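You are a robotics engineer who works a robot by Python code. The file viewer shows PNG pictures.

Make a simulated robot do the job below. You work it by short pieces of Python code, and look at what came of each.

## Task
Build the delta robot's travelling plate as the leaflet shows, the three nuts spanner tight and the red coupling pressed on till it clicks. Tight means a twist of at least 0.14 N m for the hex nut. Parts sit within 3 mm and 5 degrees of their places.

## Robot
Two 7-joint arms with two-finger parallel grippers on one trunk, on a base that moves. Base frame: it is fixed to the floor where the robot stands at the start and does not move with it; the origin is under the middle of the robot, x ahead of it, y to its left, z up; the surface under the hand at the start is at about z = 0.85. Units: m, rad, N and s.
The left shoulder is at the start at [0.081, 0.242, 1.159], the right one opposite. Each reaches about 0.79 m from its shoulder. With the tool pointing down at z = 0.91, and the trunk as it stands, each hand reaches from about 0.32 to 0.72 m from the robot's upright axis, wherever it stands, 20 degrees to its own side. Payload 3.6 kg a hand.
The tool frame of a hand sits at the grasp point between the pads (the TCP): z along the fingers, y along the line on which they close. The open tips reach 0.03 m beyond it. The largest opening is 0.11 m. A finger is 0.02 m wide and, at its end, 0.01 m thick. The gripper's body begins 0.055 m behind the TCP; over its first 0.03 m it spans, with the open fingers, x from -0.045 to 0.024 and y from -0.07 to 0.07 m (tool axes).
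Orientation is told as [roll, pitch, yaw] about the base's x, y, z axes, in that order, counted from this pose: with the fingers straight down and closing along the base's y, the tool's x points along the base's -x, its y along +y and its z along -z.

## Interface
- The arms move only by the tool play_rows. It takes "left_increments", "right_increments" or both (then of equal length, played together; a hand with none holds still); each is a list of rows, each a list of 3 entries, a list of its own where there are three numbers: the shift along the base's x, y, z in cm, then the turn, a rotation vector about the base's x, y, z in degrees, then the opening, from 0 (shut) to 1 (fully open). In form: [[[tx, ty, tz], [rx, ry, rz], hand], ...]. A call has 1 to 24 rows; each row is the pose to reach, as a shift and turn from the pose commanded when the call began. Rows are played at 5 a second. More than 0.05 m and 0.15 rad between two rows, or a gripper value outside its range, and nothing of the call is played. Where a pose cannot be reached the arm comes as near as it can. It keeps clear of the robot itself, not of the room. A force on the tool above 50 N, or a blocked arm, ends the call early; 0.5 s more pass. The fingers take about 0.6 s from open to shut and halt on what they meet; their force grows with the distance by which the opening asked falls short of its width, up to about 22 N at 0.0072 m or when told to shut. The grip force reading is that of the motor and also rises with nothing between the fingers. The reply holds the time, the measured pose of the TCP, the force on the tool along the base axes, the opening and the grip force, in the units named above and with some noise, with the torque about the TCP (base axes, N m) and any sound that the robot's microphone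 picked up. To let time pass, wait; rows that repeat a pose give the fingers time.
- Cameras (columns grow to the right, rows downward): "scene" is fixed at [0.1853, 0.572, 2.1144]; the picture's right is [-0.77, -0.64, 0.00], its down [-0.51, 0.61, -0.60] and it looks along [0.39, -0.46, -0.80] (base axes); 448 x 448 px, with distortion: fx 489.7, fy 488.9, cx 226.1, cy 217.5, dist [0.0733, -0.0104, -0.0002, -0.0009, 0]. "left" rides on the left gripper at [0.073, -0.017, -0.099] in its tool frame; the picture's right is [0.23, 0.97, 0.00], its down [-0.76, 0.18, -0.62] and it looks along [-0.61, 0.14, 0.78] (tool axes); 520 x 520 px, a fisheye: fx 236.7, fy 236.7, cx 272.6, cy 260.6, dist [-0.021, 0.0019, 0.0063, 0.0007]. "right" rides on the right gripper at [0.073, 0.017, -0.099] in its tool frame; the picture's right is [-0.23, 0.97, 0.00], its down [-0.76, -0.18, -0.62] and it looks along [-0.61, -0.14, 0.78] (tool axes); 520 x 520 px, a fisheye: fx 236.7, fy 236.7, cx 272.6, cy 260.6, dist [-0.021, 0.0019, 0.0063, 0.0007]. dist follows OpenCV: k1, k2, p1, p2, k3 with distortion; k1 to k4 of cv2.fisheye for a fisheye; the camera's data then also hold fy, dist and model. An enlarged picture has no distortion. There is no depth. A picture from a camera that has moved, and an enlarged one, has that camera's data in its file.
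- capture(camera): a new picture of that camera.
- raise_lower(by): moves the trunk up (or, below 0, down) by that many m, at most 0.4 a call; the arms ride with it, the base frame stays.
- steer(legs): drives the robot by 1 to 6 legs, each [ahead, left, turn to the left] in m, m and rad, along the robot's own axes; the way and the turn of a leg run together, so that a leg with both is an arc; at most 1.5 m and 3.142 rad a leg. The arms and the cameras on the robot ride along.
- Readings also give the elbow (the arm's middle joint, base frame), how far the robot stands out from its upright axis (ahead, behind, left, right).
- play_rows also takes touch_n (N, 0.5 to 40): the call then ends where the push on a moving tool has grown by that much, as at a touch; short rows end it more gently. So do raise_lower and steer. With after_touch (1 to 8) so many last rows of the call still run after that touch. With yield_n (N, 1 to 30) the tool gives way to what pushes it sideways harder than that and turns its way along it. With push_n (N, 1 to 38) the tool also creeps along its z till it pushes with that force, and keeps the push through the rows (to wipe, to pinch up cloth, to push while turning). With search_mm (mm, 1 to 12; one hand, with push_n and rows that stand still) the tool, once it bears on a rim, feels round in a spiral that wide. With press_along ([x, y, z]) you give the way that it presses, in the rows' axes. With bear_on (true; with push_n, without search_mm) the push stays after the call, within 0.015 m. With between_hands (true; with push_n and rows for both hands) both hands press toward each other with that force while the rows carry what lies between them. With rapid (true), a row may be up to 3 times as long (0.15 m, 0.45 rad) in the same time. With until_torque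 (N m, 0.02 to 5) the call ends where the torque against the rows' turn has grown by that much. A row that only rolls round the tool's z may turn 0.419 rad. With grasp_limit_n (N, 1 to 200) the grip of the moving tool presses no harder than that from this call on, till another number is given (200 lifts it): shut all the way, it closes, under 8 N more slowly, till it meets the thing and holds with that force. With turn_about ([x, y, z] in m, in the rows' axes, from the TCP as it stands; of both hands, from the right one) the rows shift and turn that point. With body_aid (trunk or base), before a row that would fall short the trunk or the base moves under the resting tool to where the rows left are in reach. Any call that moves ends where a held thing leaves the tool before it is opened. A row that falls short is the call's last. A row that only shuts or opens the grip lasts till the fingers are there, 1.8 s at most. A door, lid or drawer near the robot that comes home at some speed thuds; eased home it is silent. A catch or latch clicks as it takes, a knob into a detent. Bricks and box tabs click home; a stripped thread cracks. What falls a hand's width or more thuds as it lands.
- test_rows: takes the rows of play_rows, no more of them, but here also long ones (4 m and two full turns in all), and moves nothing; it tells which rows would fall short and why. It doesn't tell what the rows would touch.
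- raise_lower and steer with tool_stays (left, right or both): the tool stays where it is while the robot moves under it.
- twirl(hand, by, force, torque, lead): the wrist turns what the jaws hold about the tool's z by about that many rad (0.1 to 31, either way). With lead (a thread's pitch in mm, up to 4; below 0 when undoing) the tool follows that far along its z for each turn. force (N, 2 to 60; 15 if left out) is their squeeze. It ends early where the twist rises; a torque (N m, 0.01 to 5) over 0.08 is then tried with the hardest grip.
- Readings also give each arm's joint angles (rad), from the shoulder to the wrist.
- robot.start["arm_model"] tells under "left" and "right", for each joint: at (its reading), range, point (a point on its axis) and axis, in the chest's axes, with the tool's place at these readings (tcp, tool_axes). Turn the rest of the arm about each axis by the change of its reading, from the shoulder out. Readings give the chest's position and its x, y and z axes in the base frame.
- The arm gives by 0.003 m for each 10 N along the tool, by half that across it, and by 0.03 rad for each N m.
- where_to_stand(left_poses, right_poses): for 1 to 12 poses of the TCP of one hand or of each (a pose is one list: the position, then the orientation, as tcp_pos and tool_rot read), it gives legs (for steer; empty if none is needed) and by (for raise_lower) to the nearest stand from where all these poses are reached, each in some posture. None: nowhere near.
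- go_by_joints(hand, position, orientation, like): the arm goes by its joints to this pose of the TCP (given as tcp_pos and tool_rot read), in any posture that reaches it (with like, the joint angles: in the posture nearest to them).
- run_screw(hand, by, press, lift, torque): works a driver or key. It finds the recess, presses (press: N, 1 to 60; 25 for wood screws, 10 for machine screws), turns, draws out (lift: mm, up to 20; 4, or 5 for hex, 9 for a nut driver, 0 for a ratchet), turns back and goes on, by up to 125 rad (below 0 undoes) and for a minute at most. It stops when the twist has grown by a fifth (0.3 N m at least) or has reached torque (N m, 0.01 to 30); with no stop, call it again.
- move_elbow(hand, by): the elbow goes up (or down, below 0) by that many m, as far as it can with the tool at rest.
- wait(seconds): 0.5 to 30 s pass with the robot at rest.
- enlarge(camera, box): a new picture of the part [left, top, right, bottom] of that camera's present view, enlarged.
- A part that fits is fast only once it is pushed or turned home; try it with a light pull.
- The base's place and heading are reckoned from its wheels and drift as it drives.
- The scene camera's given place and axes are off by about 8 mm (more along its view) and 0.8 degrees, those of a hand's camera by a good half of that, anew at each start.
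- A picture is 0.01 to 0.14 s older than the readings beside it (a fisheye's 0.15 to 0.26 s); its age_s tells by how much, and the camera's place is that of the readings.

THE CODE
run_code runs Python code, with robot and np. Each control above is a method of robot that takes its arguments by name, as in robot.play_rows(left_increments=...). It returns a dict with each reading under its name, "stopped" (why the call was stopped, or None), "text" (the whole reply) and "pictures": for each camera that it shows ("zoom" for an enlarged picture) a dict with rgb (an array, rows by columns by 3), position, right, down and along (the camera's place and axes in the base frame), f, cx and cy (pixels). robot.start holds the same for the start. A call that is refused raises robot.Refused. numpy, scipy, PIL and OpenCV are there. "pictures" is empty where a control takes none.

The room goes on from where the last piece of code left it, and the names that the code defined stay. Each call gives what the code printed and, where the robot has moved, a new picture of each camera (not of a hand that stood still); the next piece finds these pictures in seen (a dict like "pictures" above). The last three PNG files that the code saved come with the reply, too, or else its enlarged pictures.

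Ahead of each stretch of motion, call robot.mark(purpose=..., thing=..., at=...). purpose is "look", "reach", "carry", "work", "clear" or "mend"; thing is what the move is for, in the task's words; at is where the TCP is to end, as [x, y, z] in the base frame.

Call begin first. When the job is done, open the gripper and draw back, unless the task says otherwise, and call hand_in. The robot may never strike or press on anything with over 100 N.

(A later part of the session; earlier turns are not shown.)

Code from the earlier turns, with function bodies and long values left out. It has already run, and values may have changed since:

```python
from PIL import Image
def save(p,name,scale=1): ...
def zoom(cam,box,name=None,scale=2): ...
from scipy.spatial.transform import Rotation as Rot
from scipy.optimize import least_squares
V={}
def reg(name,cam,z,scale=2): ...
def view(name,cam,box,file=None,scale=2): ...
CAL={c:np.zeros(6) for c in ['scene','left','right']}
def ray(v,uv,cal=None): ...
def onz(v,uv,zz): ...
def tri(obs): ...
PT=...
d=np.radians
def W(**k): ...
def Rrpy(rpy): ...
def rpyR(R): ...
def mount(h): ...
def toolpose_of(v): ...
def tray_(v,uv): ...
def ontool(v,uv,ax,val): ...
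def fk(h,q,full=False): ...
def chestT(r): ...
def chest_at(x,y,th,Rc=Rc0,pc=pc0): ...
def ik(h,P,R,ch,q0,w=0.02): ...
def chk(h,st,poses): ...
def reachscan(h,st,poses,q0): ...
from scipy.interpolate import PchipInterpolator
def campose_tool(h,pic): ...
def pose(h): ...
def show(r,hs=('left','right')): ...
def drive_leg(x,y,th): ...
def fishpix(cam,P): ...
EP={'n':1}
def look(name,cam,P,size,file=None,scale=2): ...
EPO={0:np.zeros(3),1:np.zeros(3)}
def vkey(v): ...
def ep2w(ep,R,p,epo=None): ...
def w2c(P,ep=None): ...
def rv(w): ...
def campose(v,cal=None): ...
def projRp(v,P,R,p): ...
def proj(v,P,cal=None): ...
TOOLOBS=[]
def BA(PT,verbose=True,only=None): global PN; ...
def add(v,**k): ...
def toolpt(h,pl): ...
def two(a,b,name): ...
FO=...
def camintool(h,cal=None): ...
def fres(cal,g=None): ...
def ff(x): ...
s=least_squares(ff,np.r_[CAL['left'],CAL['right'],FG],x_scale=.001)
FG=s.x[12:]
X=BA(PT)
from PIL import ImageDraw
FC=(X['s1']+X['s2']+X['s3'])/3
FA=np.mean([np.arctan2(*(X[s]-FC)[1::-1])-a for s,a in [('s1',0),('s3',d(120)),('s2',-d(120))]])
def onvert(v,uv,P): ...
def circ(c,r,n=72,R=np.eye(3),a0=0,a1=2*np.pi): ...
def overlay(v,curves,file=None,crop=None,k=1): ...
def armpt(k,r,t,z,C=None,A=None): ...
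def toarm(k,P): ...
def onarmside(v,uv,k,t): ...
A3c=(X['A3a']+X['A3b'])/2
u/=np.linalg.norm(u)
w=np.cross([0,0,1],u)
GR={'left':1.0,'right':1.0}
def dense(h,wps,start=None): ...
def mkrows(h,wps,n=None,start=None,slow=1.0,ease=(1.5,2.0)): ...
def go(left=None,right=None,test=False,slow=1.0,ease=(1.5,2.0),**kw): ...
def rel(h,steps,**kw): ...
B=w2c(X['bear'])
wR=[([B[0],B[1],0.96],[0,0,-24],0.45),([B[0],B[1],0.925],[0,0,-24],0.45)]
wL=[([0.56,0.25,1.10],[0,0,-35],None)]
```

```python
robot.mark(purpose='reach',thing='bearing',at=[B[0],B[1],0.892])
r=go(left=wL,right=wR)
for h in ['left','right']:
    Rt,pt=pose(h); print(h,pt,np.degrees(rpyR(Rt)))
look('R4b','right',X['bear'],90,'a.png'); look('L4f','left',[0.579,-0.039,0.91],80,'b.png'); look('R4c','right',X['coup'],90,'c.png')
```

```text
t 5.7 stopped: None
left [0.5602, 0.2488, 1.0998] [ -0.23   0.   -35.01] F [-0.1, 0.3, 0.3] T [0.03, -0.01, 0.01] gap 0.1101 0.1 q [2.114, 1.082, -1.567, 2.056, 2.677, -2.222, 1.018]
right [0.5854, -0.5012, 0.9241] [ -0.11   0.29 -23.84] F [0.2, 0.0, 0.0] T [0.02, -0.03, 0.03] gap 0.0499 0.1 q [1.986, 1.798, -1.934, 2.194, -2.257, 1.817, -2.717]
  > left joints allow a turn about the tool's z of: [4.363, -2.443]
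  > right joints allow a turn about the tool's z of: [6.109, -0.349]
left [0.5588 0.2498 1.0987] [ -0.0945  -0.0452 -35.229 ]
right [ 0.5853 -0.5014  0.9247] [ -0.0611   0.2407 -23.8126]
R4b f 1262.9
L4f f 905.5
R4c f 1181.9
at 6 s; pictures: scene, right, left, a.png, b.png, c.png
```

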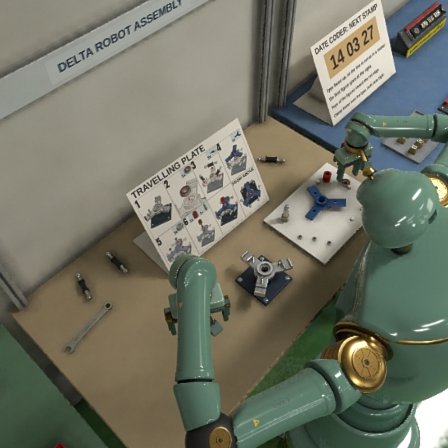

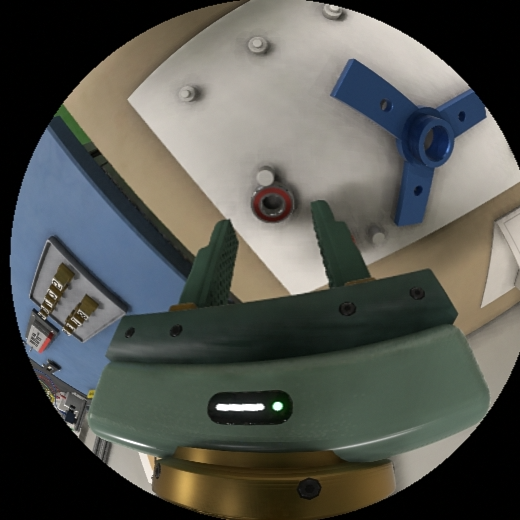

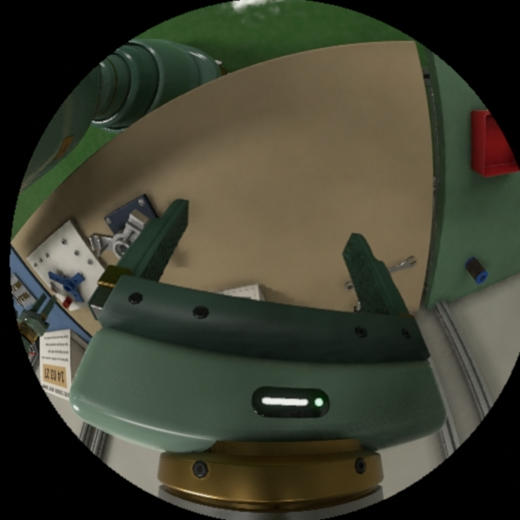

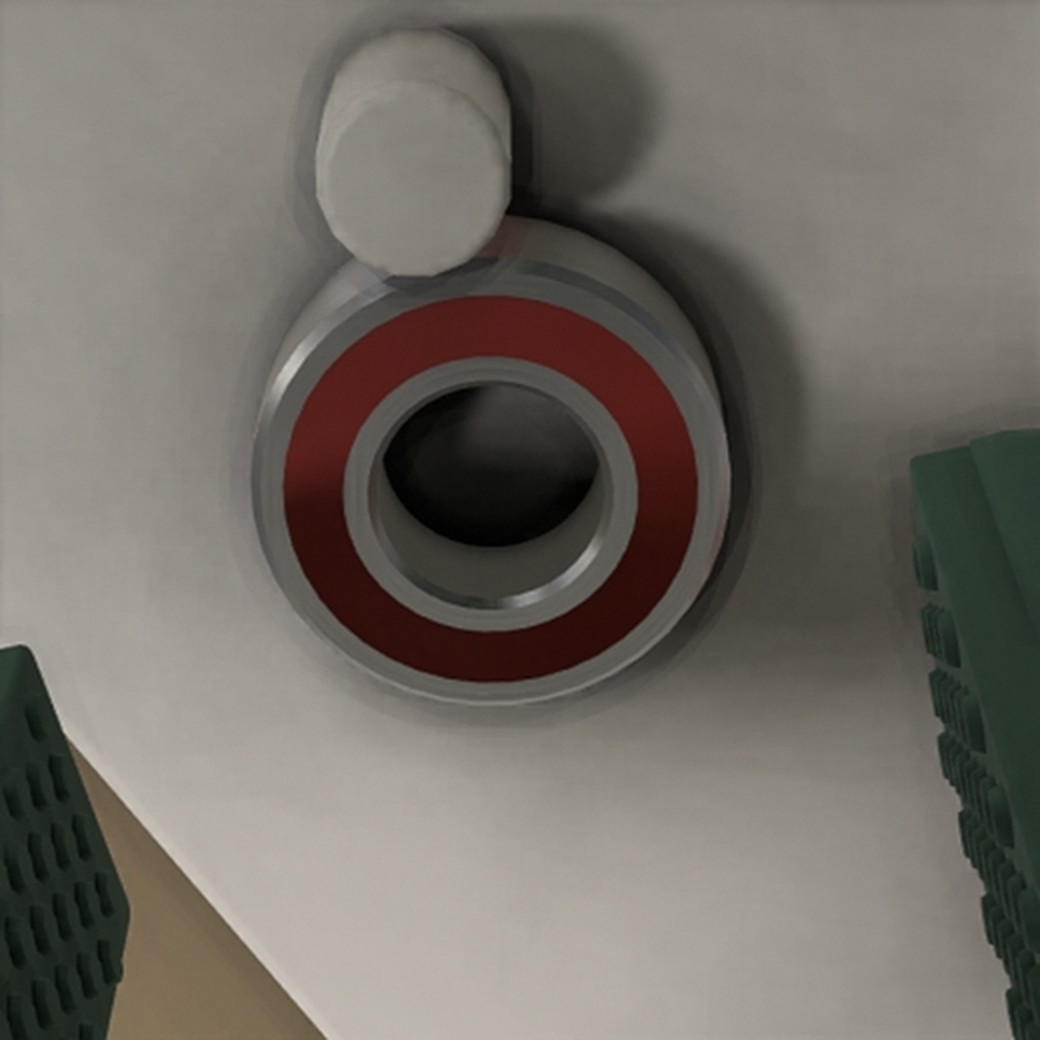

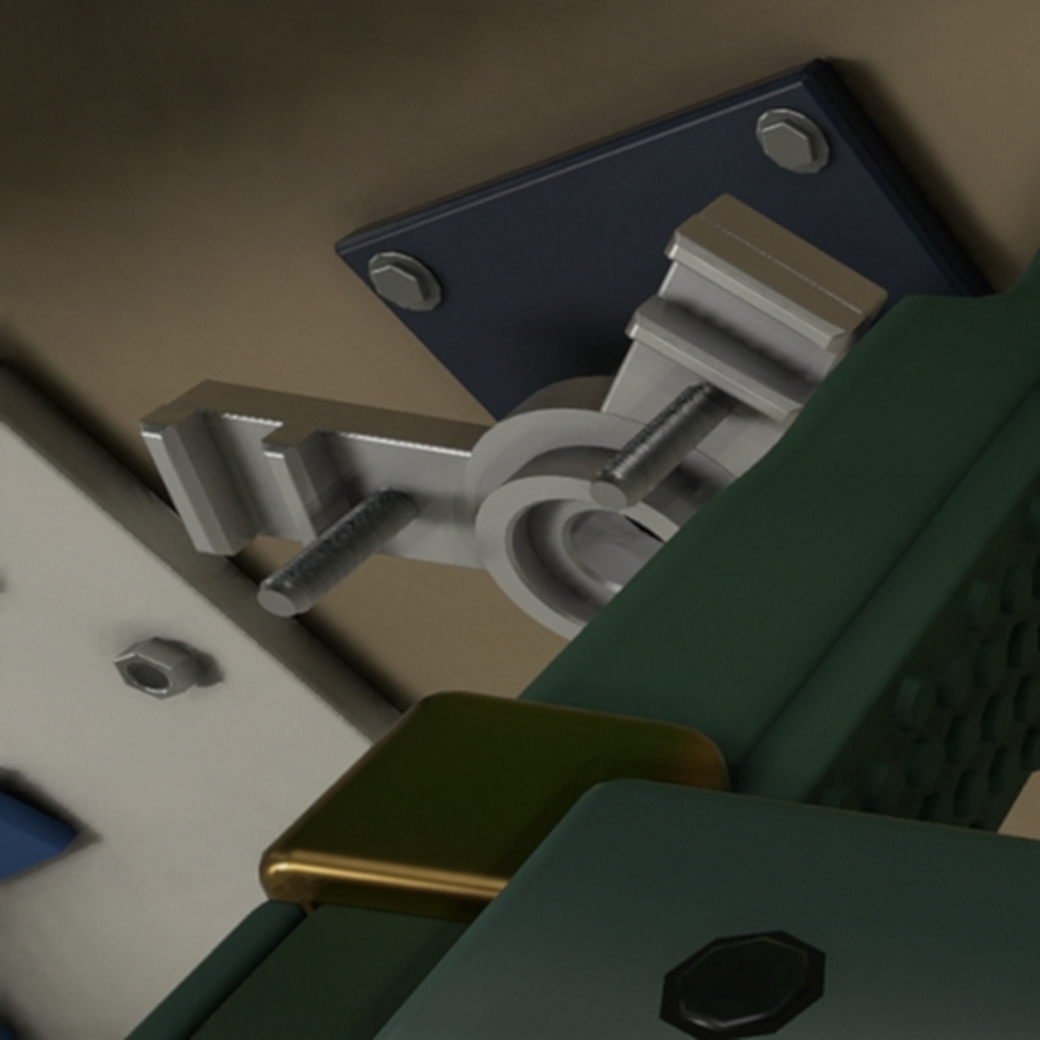

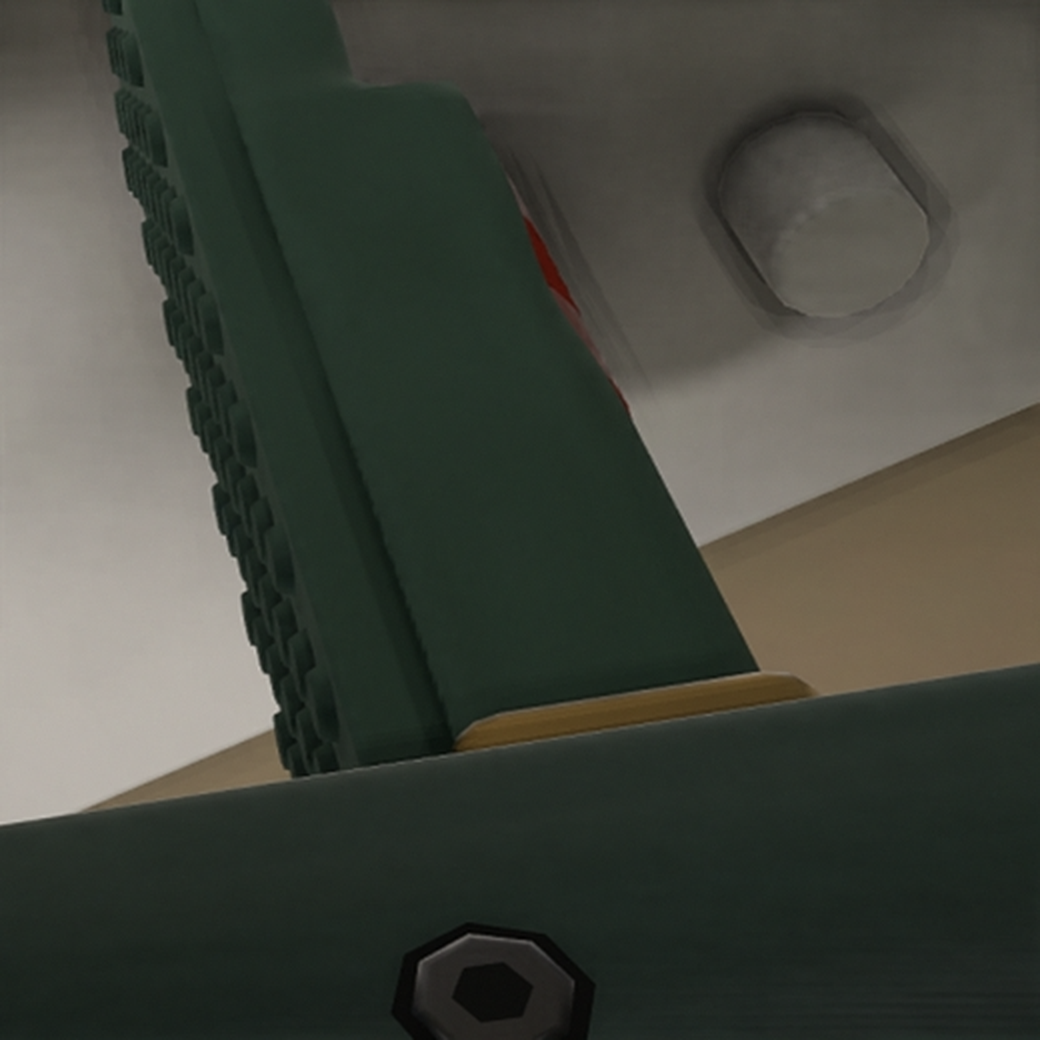

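```python
from scipy.ndimage import map_coordinates, gaussian_filter
def chan(v,mode='gray',sig=0.8):
    a=V[v]['z']['rgb'].astype(float)
    g={'gray':a.mean(2),'red':a[...,0]-a[...,1],'blue':a[...,2]-a[...,0],'logred':60*np.log((a[...,0]+8)/(a[...,1]+8)),'logblue':60*np.log((a[...,2]+8)/(a[...,0]+8))}[mode]
    return gaussian_filter(g,sig)
def edges(v,curve,rng=8,mode='gray',sign=0,thr=1.0):
    """subpixel edge points (saved-picture px) near the projected curve"""
    g=chan(v,mode); s=V[v]['s']; uv=(proj(v,curve)+0.5)/s-0.5; t=np.gradient(uv,axis=0); t/=np.linalg.norm(t,axis=1)[:,None]; n=np.stack([t[:,1],-t[:,0]],1)
    k=np.arange(-rng/s,rng/s+.01,0.1); out=[]; idx=[]; ns=[]
    for i,(p,nn,tt) in enumerate(zip(uv,n,t)):
        if not(3<p[0]<g.shape[1]-4 and 3<p[1]<g.shape[0]-4): continue
        pr=np.mean([map_coordinates(g,[p[1]+k*nn[1]+j*tt[1],p[0]+k*nn[0]+j*tt[0]],order=1,mode='nearest') for j in (-1,0,1)],0)
        from scipy.ndimage import gaussian_filter1d
        dg=gaussian_filter1d(pr,5,order=1,mode='nearest')*10; dg=np.abs(dg) if sign==0 else sign*dg; j=dg.argmax()
        if dg[j]>thr and 0<j<len(k)-1: out.append((p+k[j]*nn+0.5)*s-0.5); idx.append(i); ns.append(nn)
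    return np.array(out),np.array(idx,int),np.array(ns)
def fitmodel(model,x0,prior=None,rngs=(14,7,4),verbose=True):
    """model(x)-> list of (view,curve,mode,sign)"""
    x=np.array(x0,float)
    for rg in rngs:
        E=[edges(v,c,rg,m,sg) for v,c,m,sg in model(x)]
        def res(x):
            r=[((proj(v,c[e[1]])-e[0])*e[2]).sum(1) for (v,c,m,sg),e in zip(model(x),E) if len(e[1])]
            if prior: r.append(prior(x))
            return np.concatenate(r)
        s=least_squares(res,x,x_scale=0.001,loss='cauchy',f_scale=1.0); x=s.x
    if verbose: print('fit',np.round(x,5),'n',[len(e[1]) for e in E],'med res',np.round(np.median(np.abs(s.fun)),2))
    return x
def cfit(v,pts,z):
    P=np.array([onz(v,uv,z) for uv in pts]); A=np.c_[2*P[:,:2],np.ones(len(P))]; c=np.linalg.lstsq(A,(P[:,:2]**2).sum(1),rcond=None)[0]
    return np.array([c[0],c[1],z]),np.sqrt(c[2]+c[0]**2+c[1]**2)
for nm,p in [('red out',[(285,490),(697,490),(490,295),(490,682)]),('red in',[(344,492),(638,492),(490,356),(490,631)]),('outer',[(252,490),(731,480),(490,705),(320,640),(660,640)]),('hole',[(370,492),(612,492),(490,382),(490,608)])]: print(nm,cfit('R4b',p,0.867))
c0,r0=cfit('R4b',[(285,490),(697,490),(490,295),(490,682)],0.867)
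x=fitmodel(lambda x:[('R4b',circ([x[0],x[1],0.867],x[2]),'logred',0),('R4b',circ([x[0],x[1],0.867],x[3]),'logred',0)],[c0[0],c0[1],r0,0.0098])
add('R4b',bear=tuple(proj('R4b',[x[0],x[1],0.867])[0]))
for zz in [0.856,0.857,0.858,0.859]: print(cfit('R4b',[(386,460),(420,523),(490,547),(560,525),(598,472)],zz))
look('R4p','right',X['hubtop'],170,'a.png'); look('R4q','right',[0.49,-0.46,0.86],150,'b.png')
```

```text
red out (array([ 0.5856, -0.5014,  0.867 ]), np.float64(0.013899681162862441))
red in (array([ 0.5856, -0.5014,  0.867 ]), np.float64(0.00990795971103403))
outer (array([ 0.5854, -0.5013,  0.867 ]), np.float64(0.016102371206314577))
hole (array([ 0.5856, -0.5014,  0.867 ]), np.float64(0.008152474364003359))
fit [ 0.5856 -0.5015  0.0139  0.01  ] n [72, 72] med res 0.4
(array([ 0.5867, -0.5021,  0.856 ]), np.float64(0.007713626061888922))
(array([ 0.5864, -0.5018,  0.857 ]), np.float64(0.007668137331531201))
(array([ 0.586 , -0.5016,  0.858 ]), np.float64(0.007622648601054327))
(array([ 0.5856, -0.5013,  0.859 ]), np.float64(0.007577159870628316))
R4p f 257.7
R4q f 121.2
at 6 s; pictures: a.png, b.png
```

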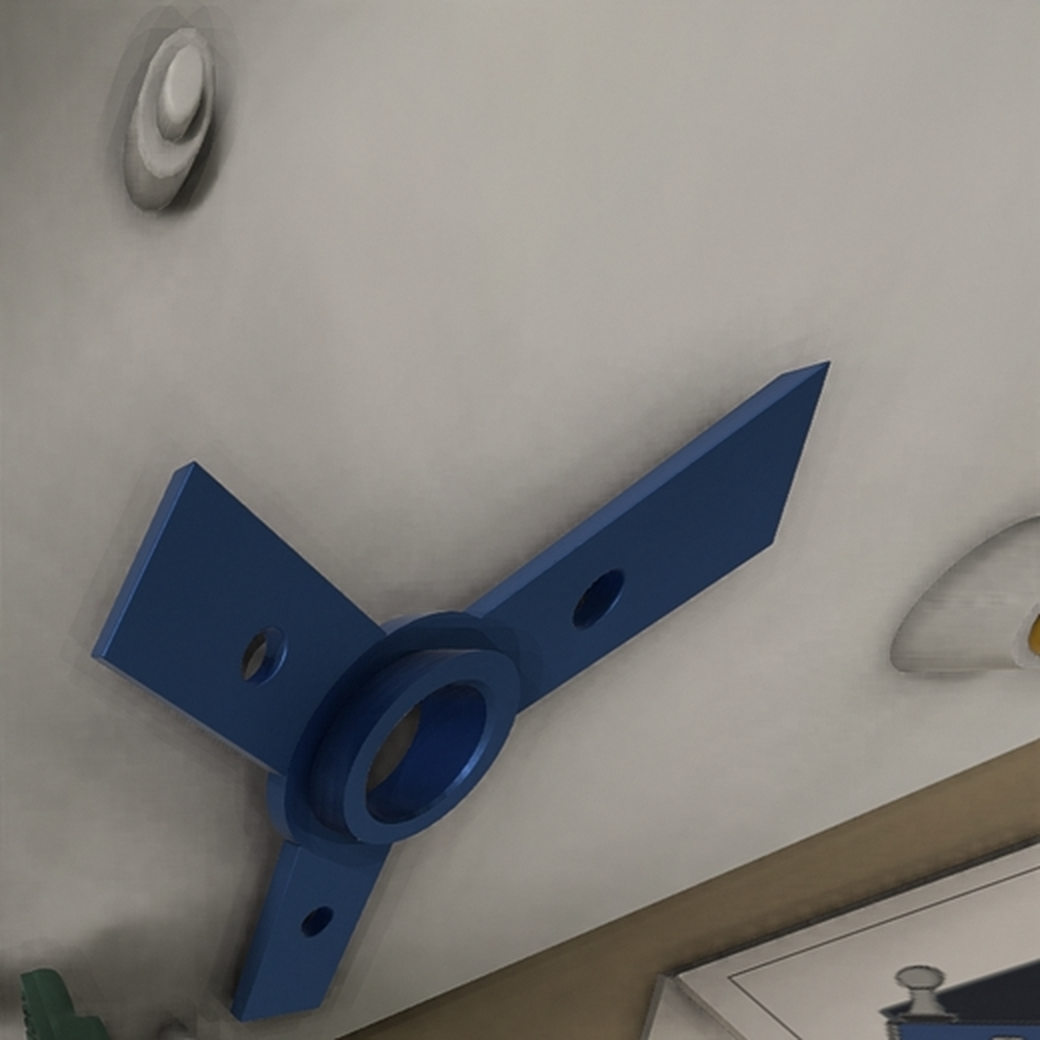

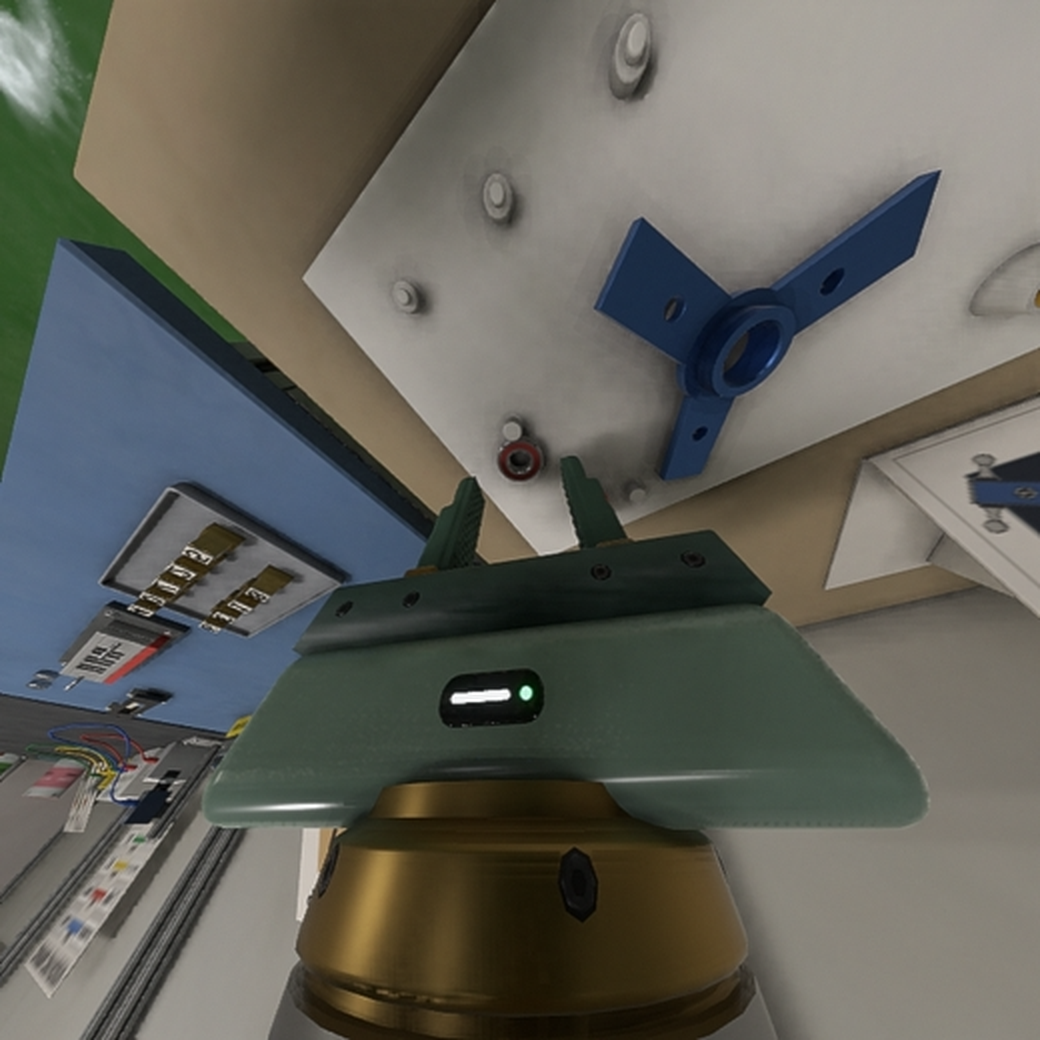

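```python
add('R4p',c2a=(194,462),c2b=(104,659),c3a=(830,362),c3b=(773,542),c1a=(243,1021),c1b=(320,1006),h1=(317,921),h2=(263,656),h3=(597,601))
add('R3t',c2a=(583,451),c2b=(527,513),c3a=(908,642),c3b=(913,724),c1a=(639,867),c1b=(703,891))
add('Rp',c2a=(219,266),c2b=(116,360),c3a=(895,377),c3b=(927,479),c1a=(366,789),c1b=(502,802),h1=(465,687),h2=(321,413),h3=(736,471))
add('Sp',c2a=(766,466),c2b=(767,363),c3a=(231,695),c3b=(114,641),c1a=(267,142),c1b=(148,192),h1=(280,270),h2=(598,413),h3=(262,555),bear=(759,97))
add('R4q',Td=(303,279))
add('L4f',b2=(399,284),b3=(787,145),s2=(279,601),s3=(609,494),n1=(147,676))
X=BA(PT)
```

```text
scene [-5.9 -2.1  3.2] [-0.01 -0.39  0.86] sd [2.7 2.7 2.4] [0.11 0.11 0.08]
left [ 1.  -0.1 -5.8] [0.04 0.03 0.37] sd [0.3 0.3 0.2] [0.11 0.08 0.06]
right [-0.2  1.9 -0.6] [ 0.02  0.01 -0.12] sd [0.3 0.3 0.2] [0.1  0.09 0.06]
epoch 1 [-0.3 -2.8] 0.44
('left', 0.0) [-0.1 -0.4 -0.2] [-0.01  0.   -0.02]
('left', 3.2) [-1.6  0.1 -0.4] [ 0.01  0.02 -0.02]
('left', 5.7) [ 1.6 -0.1  0.5] [-0.02 -0.01  0.14]
('right', 0.0) [ 0.   0.4 -0.1] [0.01 0.01 0.03]
('right', 3.2) [-0.8  0.1  0.8] [-0.01  0.   -0.04]
('right', 5.7) [ 0.8 -0.1 -0.5] [-0.   -0.01  0.  ]
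Ta [ 0.6893 -0.548   0.8568] []
Tb [ 0.7097 -0.2079  0.8568] []
Tc [ 0.47   -0.1933  0.8568] []
Td [ 0.4503 -0.5331  0.8569] [('L1', [0, -2])]
n1 [ 0.5805 -0.2245  0.8641] [('R0', [-1, 2]), ('L1', [0, 2]), ('R3n', [0, -2])]
n2 [ 0.5422 -0.2469  0.864 ] [('R0', [0, 2])]
n3 [ 0.4992 -0.2626  0.8641] [('St', [1, 2]), ('R0', [0, 2])]
h1 [ 0.639  -0.3973  0.8703] [('L1', [1, -2])]
h2 [ 0.5651 -0.3979  0.8806] []
h3 [ 0.601  -0.3331  0.8698] [('L1', [-2, 0])]
hubtop [ 0.6034 -0.3757  0.8827] []
shaft [ 0.6579 -0.254   0.9273] []
coup [ 0.6469 -0.478   0.8881] [('R0', [-1, 2])]
bear [ 0.588  -0.5012  0.8683] []
b2 [ 0.5278 -0.0847  0.8589] [('L4f', [-1, 2])]
b3 [0.5335 0.0136 0.8592] [('L4f', [0, -2])]
b4 [0.6314 0.0078 0.859 ] []
s3 [0.5601 0.0002 0.9393] [('Sf', [-1, -2])]
bore [ 0.5799 -0.0389  0.9165] [('Sf', [0, 2])]
ring [0.8697 0.3065 0.8549] [('R2', [0, 2])]
A1a [1.0113 0.2963 0.8558] []
A1b [0.9313 0.3232 0.8556] []
A3b [ 0.8117 -0.4594  0.8586] [('L1', [-3, -2])]
b1 [ 0.6258 -0.0904  0.859 ] []
s1 [ 0.6226 -0.0406  0.9392] []
s2 [ 0.556  -0.0741  0.9393] [('L3f', [2, -1]), ('L4f', [0, 2])]
A3a [ 0.8845 -0.4142  0.8566] []
c2a [ 0.5305 -0.4026  0.8859] [('Rp', [-2, 0]), ('Sp', [-1, 2])]
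c2b [ 0.5446 -0.4264  0.8851] [('R4p', [-2, -1]), ('Sp', [-2, 0])]
c3a [ 0.5868 -0.3005  0.8694] [('Rp', [-1, -4])]
c3b [ 0.6137 -0.3002  0.8654] [('R3t', [2, -1]), ('Sp', [-1, -2])]
c1a [ 0.6606 -0.4249  0.8699] []
c1b [ 0.6736 -0.4011  0.8659] [('R3t', [-2, 0])]
at 6 s; pictures: none, as the robot has not moved
```

```python
def toolw(v):
    """true tool pose in the world, for the picture v"""
    R,p=campose(v); Rm,pm=camintool(V[v]['cam']); Rt=R@Rm.T; return Rt,p-Rt@pm
def intool(v,P):
    Rt,pt=toolw(v); return Rt.T@(np.array(P)-pt)
def wdir2c(dv): return Rot.from_euler('z',-EPO[EP['n']][2]).as_matrix()@np.array(dv)
Pb=onz('R4b',PT['bear'][[o[0] for o in PT['bear']].index('R4b')][1],0.8679); print(intool('R4b',Pb))
Rt,pt=toolw('R4b'); dv=wdir2c(Pb-(pt+Rt@[0,0,0.0255])); print(dv)
def lin(dv,n,rot=(0,0,0),g=None,xyfirst=True):
    out=[]
    for i in range(1,n+1):
        s=0.5-0.5*np.cos(np.pi*i/n); sx=min(1,(0.5-0.5*np.cos(np.pi*min(1,i/(0.7*n))))) if xyfirst else s
        out.append(([dv[0]*sx,dv[1]*sx,dv[2]*s],np.array(rot)*sx,g))
    return out
st=lin(dv,4); st+= [(dv,(0,0,0),None),(dv,(0,0,0),0.0)]
r=rel('right',st)
Rt,pt=pose('right'); print(pt,np.degrees(rpyR(Rt)))
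look('R5b','right',toolpt('right',[0,0,0.027]),100,'a.png')
```

```text
[ 0.0005 -0.0002  0.0563]
[-0.0006  0.     -0.0308]
t 7.4 stopped: None
right [0.5865, -0.502, 0.894] [ -0.11   0.34 -24.18] F [-0.4, 0.8, 1.4] T [0.0, -0.02, 0.01] gap 0.0308 21.9 q [1.944, 1.777, -2.009, 2.171, -2.248, 1.681, -2.642]
  > right joints allow a turn about the tool's z of: [5.934, -0.349]
[ 0.5854 -0.5014  0.8938] [ -0.1268   0.2703 -24.1506]
R5b f 1158.7
at 7 s; pictures: scene, right, a.png
```

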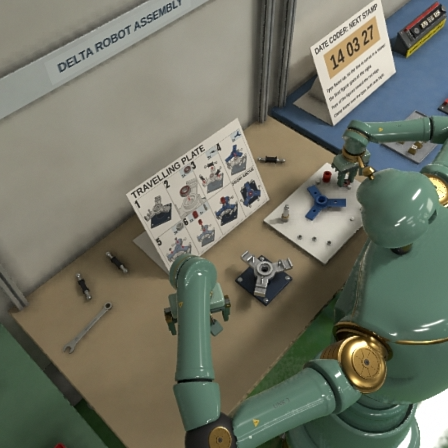

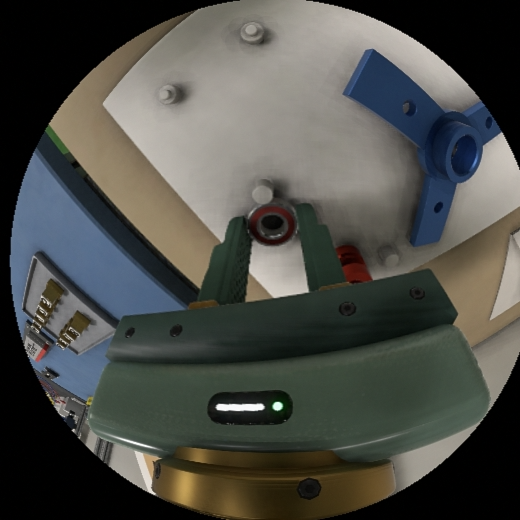

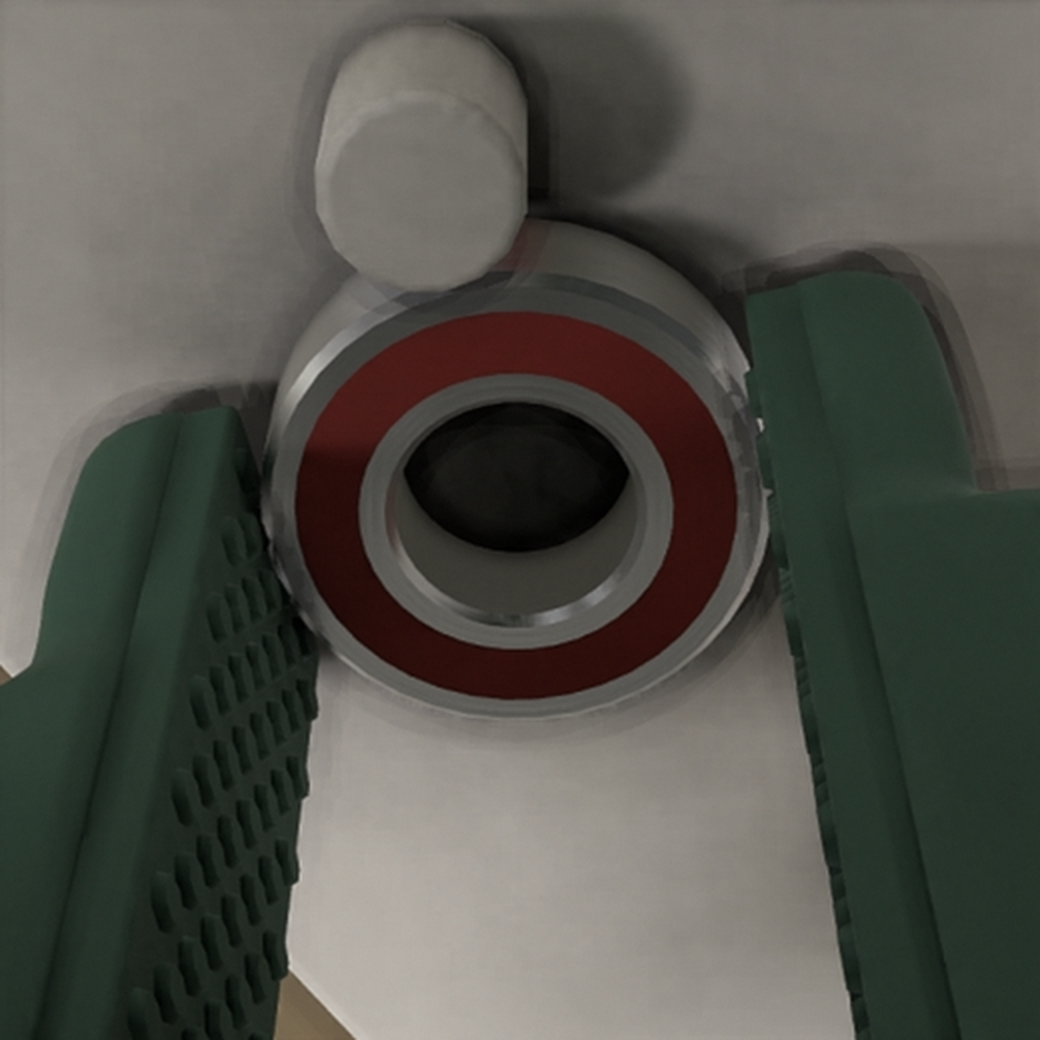

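```python
FC=(X['s1']+X['s2']+X['s3'])/3; Fc=w2c(FC); p0=pose('right')[1]
wR=[([p0[0],p0[1],0.93],[0,0,-24],None),([p0[0],p0[1]+0.1,1.01],[0,0,-30],None),([Fc[0],Fc[1]-0.05,1.015],[0,0,-57],None),([Fc[0],Fc[1],0.98],[0,0,-60],None)]
go(right=wR,test=True)
robot.mark(purpose='carry',thing='bearing',at=[Fc[0],Fc[1],0.947])
r=go(right=wR)
Rt,pt=pose('right'); print(pt,np.degrees(rpyR(Rt)),Fc)
look('R6b','right',toolpt('right',[0,0,0.045]),110,'a.png'); look('R6f','right',[FC[0],FC[1],0.92],230,'b.png'); look('L6f','left',[FC[0],FC[1],0.935],60,'c.png')
```

```text
16 every row is in reach
t 11.0 stopped: None
right [0.5821, -0.0389, 0.9808] [  0.06  -0.34 -60.05] F [0.5, -0.6, -0.2] T [0.04, -0.02, 0.03] gap 0.0309 21.9 q [1.819, 0.26, -1.6, 1.944, -2.105, 1.869, -0.84]
  > right joints allow a turn about the tool's z of: [4.363, -2.269]
[ 0.581  -0.0377  0.9808] [  0.0774  -0.3533 -59.9758] [ 0.5804 -0.0383  0.9393]
R6b f 1023.7
R6f f 384.8
L6f f 1198.5
at 11 s; pictures: scene, right, a.png, b.png, c.png
```

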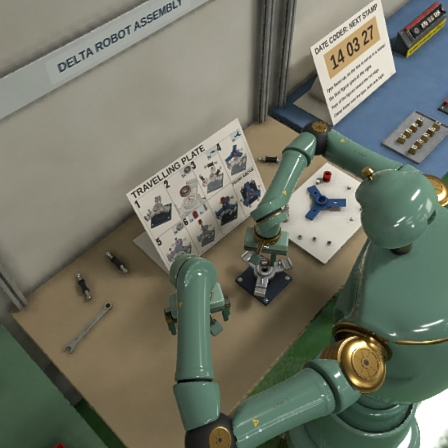

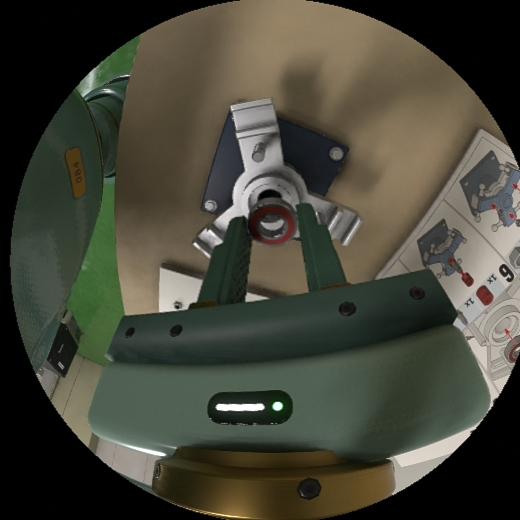

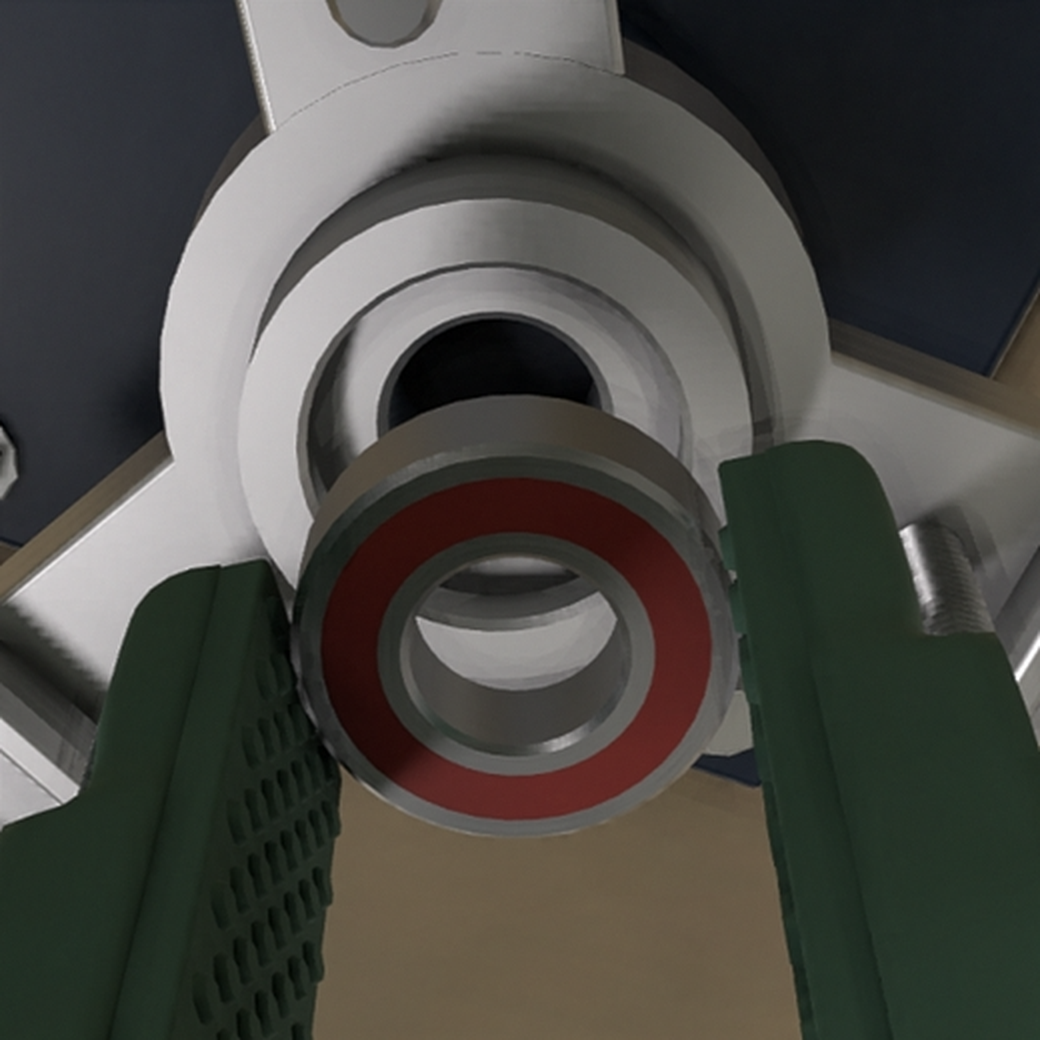

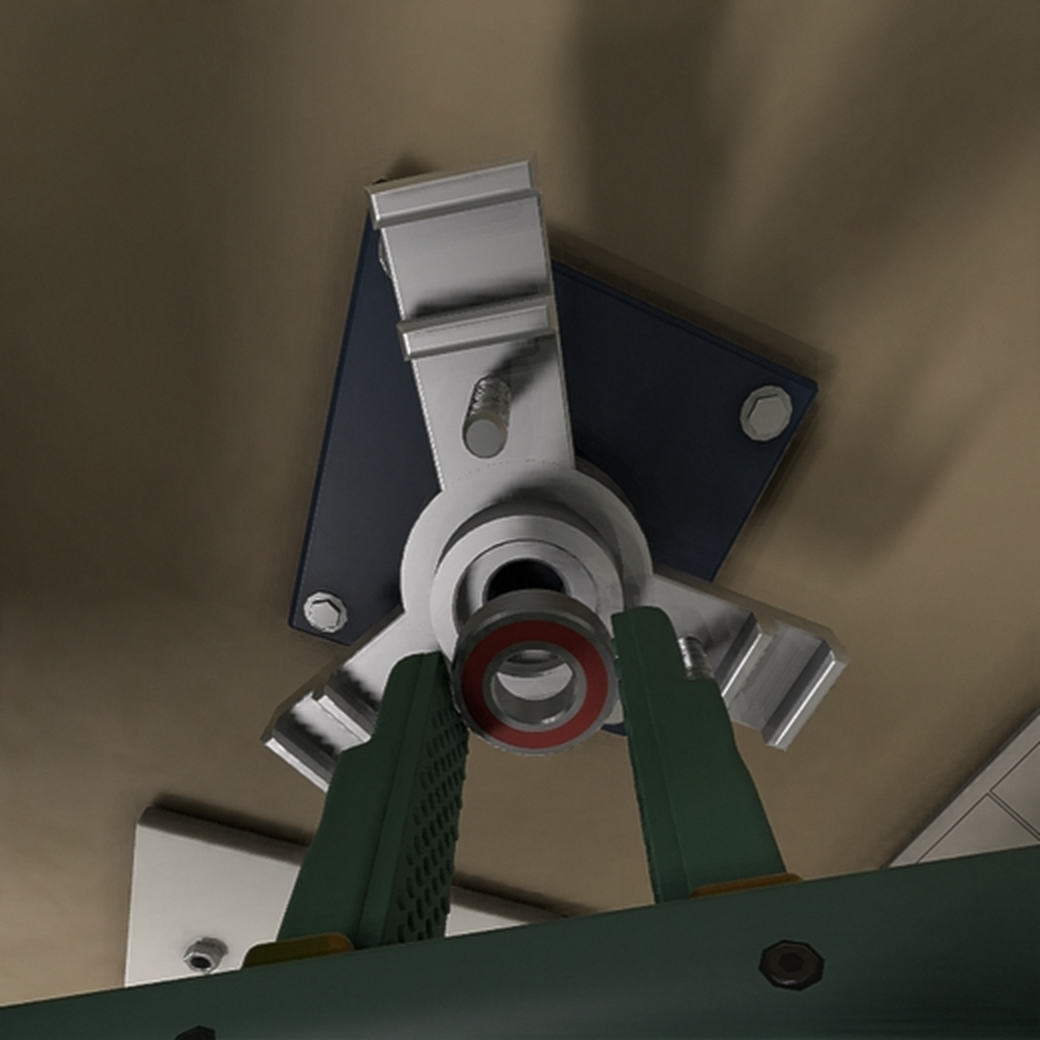

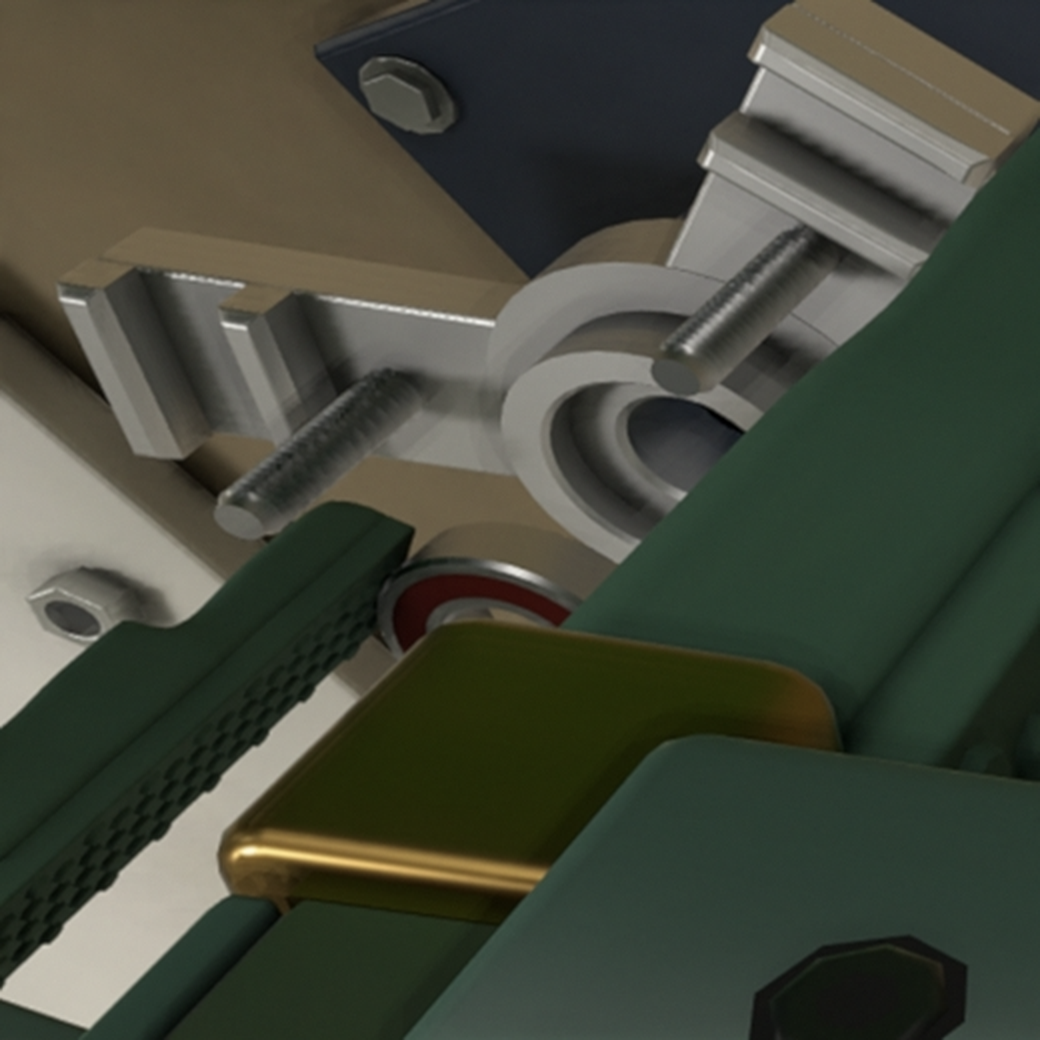

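```python
add('R6f',b2=(323,610),b4=(768,416),s3=(485,438),n1=(201,960))
FC0=FC.copy()
def arc(v,c,r,a0,a1,n=40):
    """arc, angles in deg counted from the direction toward the camera"""
    p=campose(v)[1]; b=np.arctan2(p[1]-c[1],p[0]-c[0]); return circ(c,r,n,a0=b+d(a0),a1=b+d(a1))
zb=0.9165
for nm,p in [('hub out',[(239,430),(300,270),(490,198),(680,275),(752,430),(262,530)]),('hub in',[(297,450),(350,320),(490,262),(640,325),(691,430)])]: print(nm,cfit('R6b',p,zb))
for nm,p in [('flange',[(161,380),(210,210),(272,131),(625,74),(780,220),(829,350)]),('inner',[(379,420),(420,340),(495,313),(570,340),(608,405)])]: print(nm,cfit('R6b',p,0.907))
c0,r0=cfit('R6b',[(239,430),(300,270),(490,198),(680,275),(752,430),(262,530)],zb)
xh=fitmodel(lambda x:[('R6b',arc('R6b',[x[0],x[1],zb],x[2],-100,100),'gray',0)],[c0[0],c0[1],r0],rngs=(6,4))
add('R6b',bore=tuple(proj('R6b',[xh[0],xh[1],zb])[0]))
X=BA(PT,only=['bore','s1','s2','s3','b1','b2','b3','b4','n1'])
Rt,pt=toolw('R6b')
def held(x): 
    Rb=Rt@rv([x[3],x[4],0]); c=pt+Rt@x[:3]
    return [('R6b',circ(c,0.01382,R=Rb),'logred',0),('R6b',circ(c,0.00993,R=Rb),'logred',0)]
xb=fitmodel(held,[0,0,0.0255,0,0],prior=lambda x:x[3:]/0.02)
print('bearing top',pt+Rt@xb[:3],'tool',pt,np.degrees(rpyR(Rt)))
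print('bore',onz('R6b',PT['bore'][-1][1],X['bore'][2]))
```

```text
hub out (array([ 0.579 , -0.0405,  0.9165]), np.float64(0.021957947931053295))
hub in (array([ 0.5792, -0.041 ,  0.9165]), np.float64(0.01699630035157379))
flange (array([ 0.5789, -0.04  ,  0.907 ]), np.float64(0.029650835354608614))
inner (array([ 0.5796, -0.0423,  0.907 ]), np.float64(0.010401808702050997))
fit [ 0.5792 -0.0409  0.0221] n [37] med res 0.2
scene [-6.  -3.1  4.7] [-0.07 -0.36  0.81] sd [2.6 2.7 2.4] [0.11 0.11 0.08]
left [ 1.2 -0.  -5.8] [ 0.06 -0.02  0.36] sd [0.3 0.3 0.2] [0.1  0.08 0.06]
right [-0.3  2.1 -0.6] [ 0.1   0.06 -0.14] sd [0.3 0.3 0.2] [0.1  0.09 0.06]
epoch 1 [-0.7 -2.3] 0.45
('left', 0.0) [-0.1 -0.4 -0.4] [ 0.    0.   -0.02]
('left', 3.2) [-1.8 -0.2 -0.3] [ 0.    0.03 -0.03]
('left', 5.7) [ 1.7 -0.4  0.8] [-0.03 -0.01  0.1 ]
('right', 0.0) [-0.   0.4  0.2] [0.01 0.   0.02]
('right', 3.2) [-0.9 -0.1  0.7] [-0.02  0.   -0.07]
('right', 5.7) [ 0.6 -0.1 -0.3] [-0.   -0.01 -0.  ]
('right', 11.0) [ 0.2  1.  -0.6] [ 0.02 -0.01  0.03]
n1 [ 0.5795 -0.2244  0.8651] [('R0', [-1, 2]), ('L1', [-1, 2]), ('R3n', [0, -4]), ('R6f', [199, -11])]
b2 [ 0.527  -0.0846  0.8597] [('R6f', [0, 7])]
b3 [0.5328 0.0136 0.8599] [('R3g', [-1, 2]), ('L4f', [-1, -2])]
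b4 [0.6305 0.0077 0.8598] []
s3 [0.5595 0.0001 0.9399] [('Sf', [-1, -2]), ('L3f', [-2, 2]), ('R6f', [-1, -2])]
bore [ 0.5789 -0.0387  0.9174] [('Sf', [1, 3])]
b1 [ 0.6249 -0.0903  0.8598] []
s1 [ 0.6218 -0.0406  0.9398] []
s2 [ 0.5552 -0.0741  0.9399] [('L4f', [1, 2])]
fit [-0.0002 -0.0003  0.0264 -0.0027 -0.0043] n [72, 72] med res 0.21
bearing top [ 0.58   -0.0365  0.9538] tool [ 0.58   -0.036   0.9802] [  0.0916  -0.3426 -59.4923]
bore [ 0.5788 -0.0386  0.9174]
at 11 s; pictures: none, as the robot has not moved
```

```python
PT['n1']=[o for o in PT['n1'] if o[0]!='R6f']; add('R6f',n2=(201,960)); PT['b2']=[o for o in PT['b2'] if o[0]!='R6f']
X=BA(PT,verbose=False)
Rt,pt=toolw('R6b'); bt=pt+Rt@xb[:3]; bo=onz('R6b',PT['bore'][-1][1],X['bore'][2]); print(bt,bo)
dv=wdir2c([bo[0]-bt[0],bo[1]-bt[1],bo[2]+0.012-bt[2]]); print(dv)
r=rel('right',lin(dv,4))
look('R7b','right',toolpt('right',[0,0,0.035]),120,'a.png'); look('L7f','left',[FC[0],FC[1],0.925],45,'b.png')
Rt,pt=toolw('R7b'); print(pt,np.degrees(rpyR(Rt)),pt+Rt@xb[:3])
```

```text
[ 0.5802 -0.0362  0.9544] [ 0.5792 -0.0387  0.9172]
[-0.001  -0.0025 -0.0252]
t 12.4 stopped: None
right [0.5804, -0.0405, 0.9552] [  0.06  -0.34 -60.05] F [-0.3, -0.4, -0.4] T [-0.01, 0.01, -0.02] gap 0.0309 22.1 q [1.773, 0.267, -1.639, 1.957, -2.143, 1.827, -0.813]
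  > right joints allow a turn about the tool's z of: [4.189, -2.269]
R7b f 938.0
L7f f 1639.1
[ 0.5772 -0.0407  0.9551] [ -0.0546  -0.333  -59.4337] [ 0.5771 -0.0412  0.9287]
at 12 s; pictures: scene, right, a.png, b.png
```

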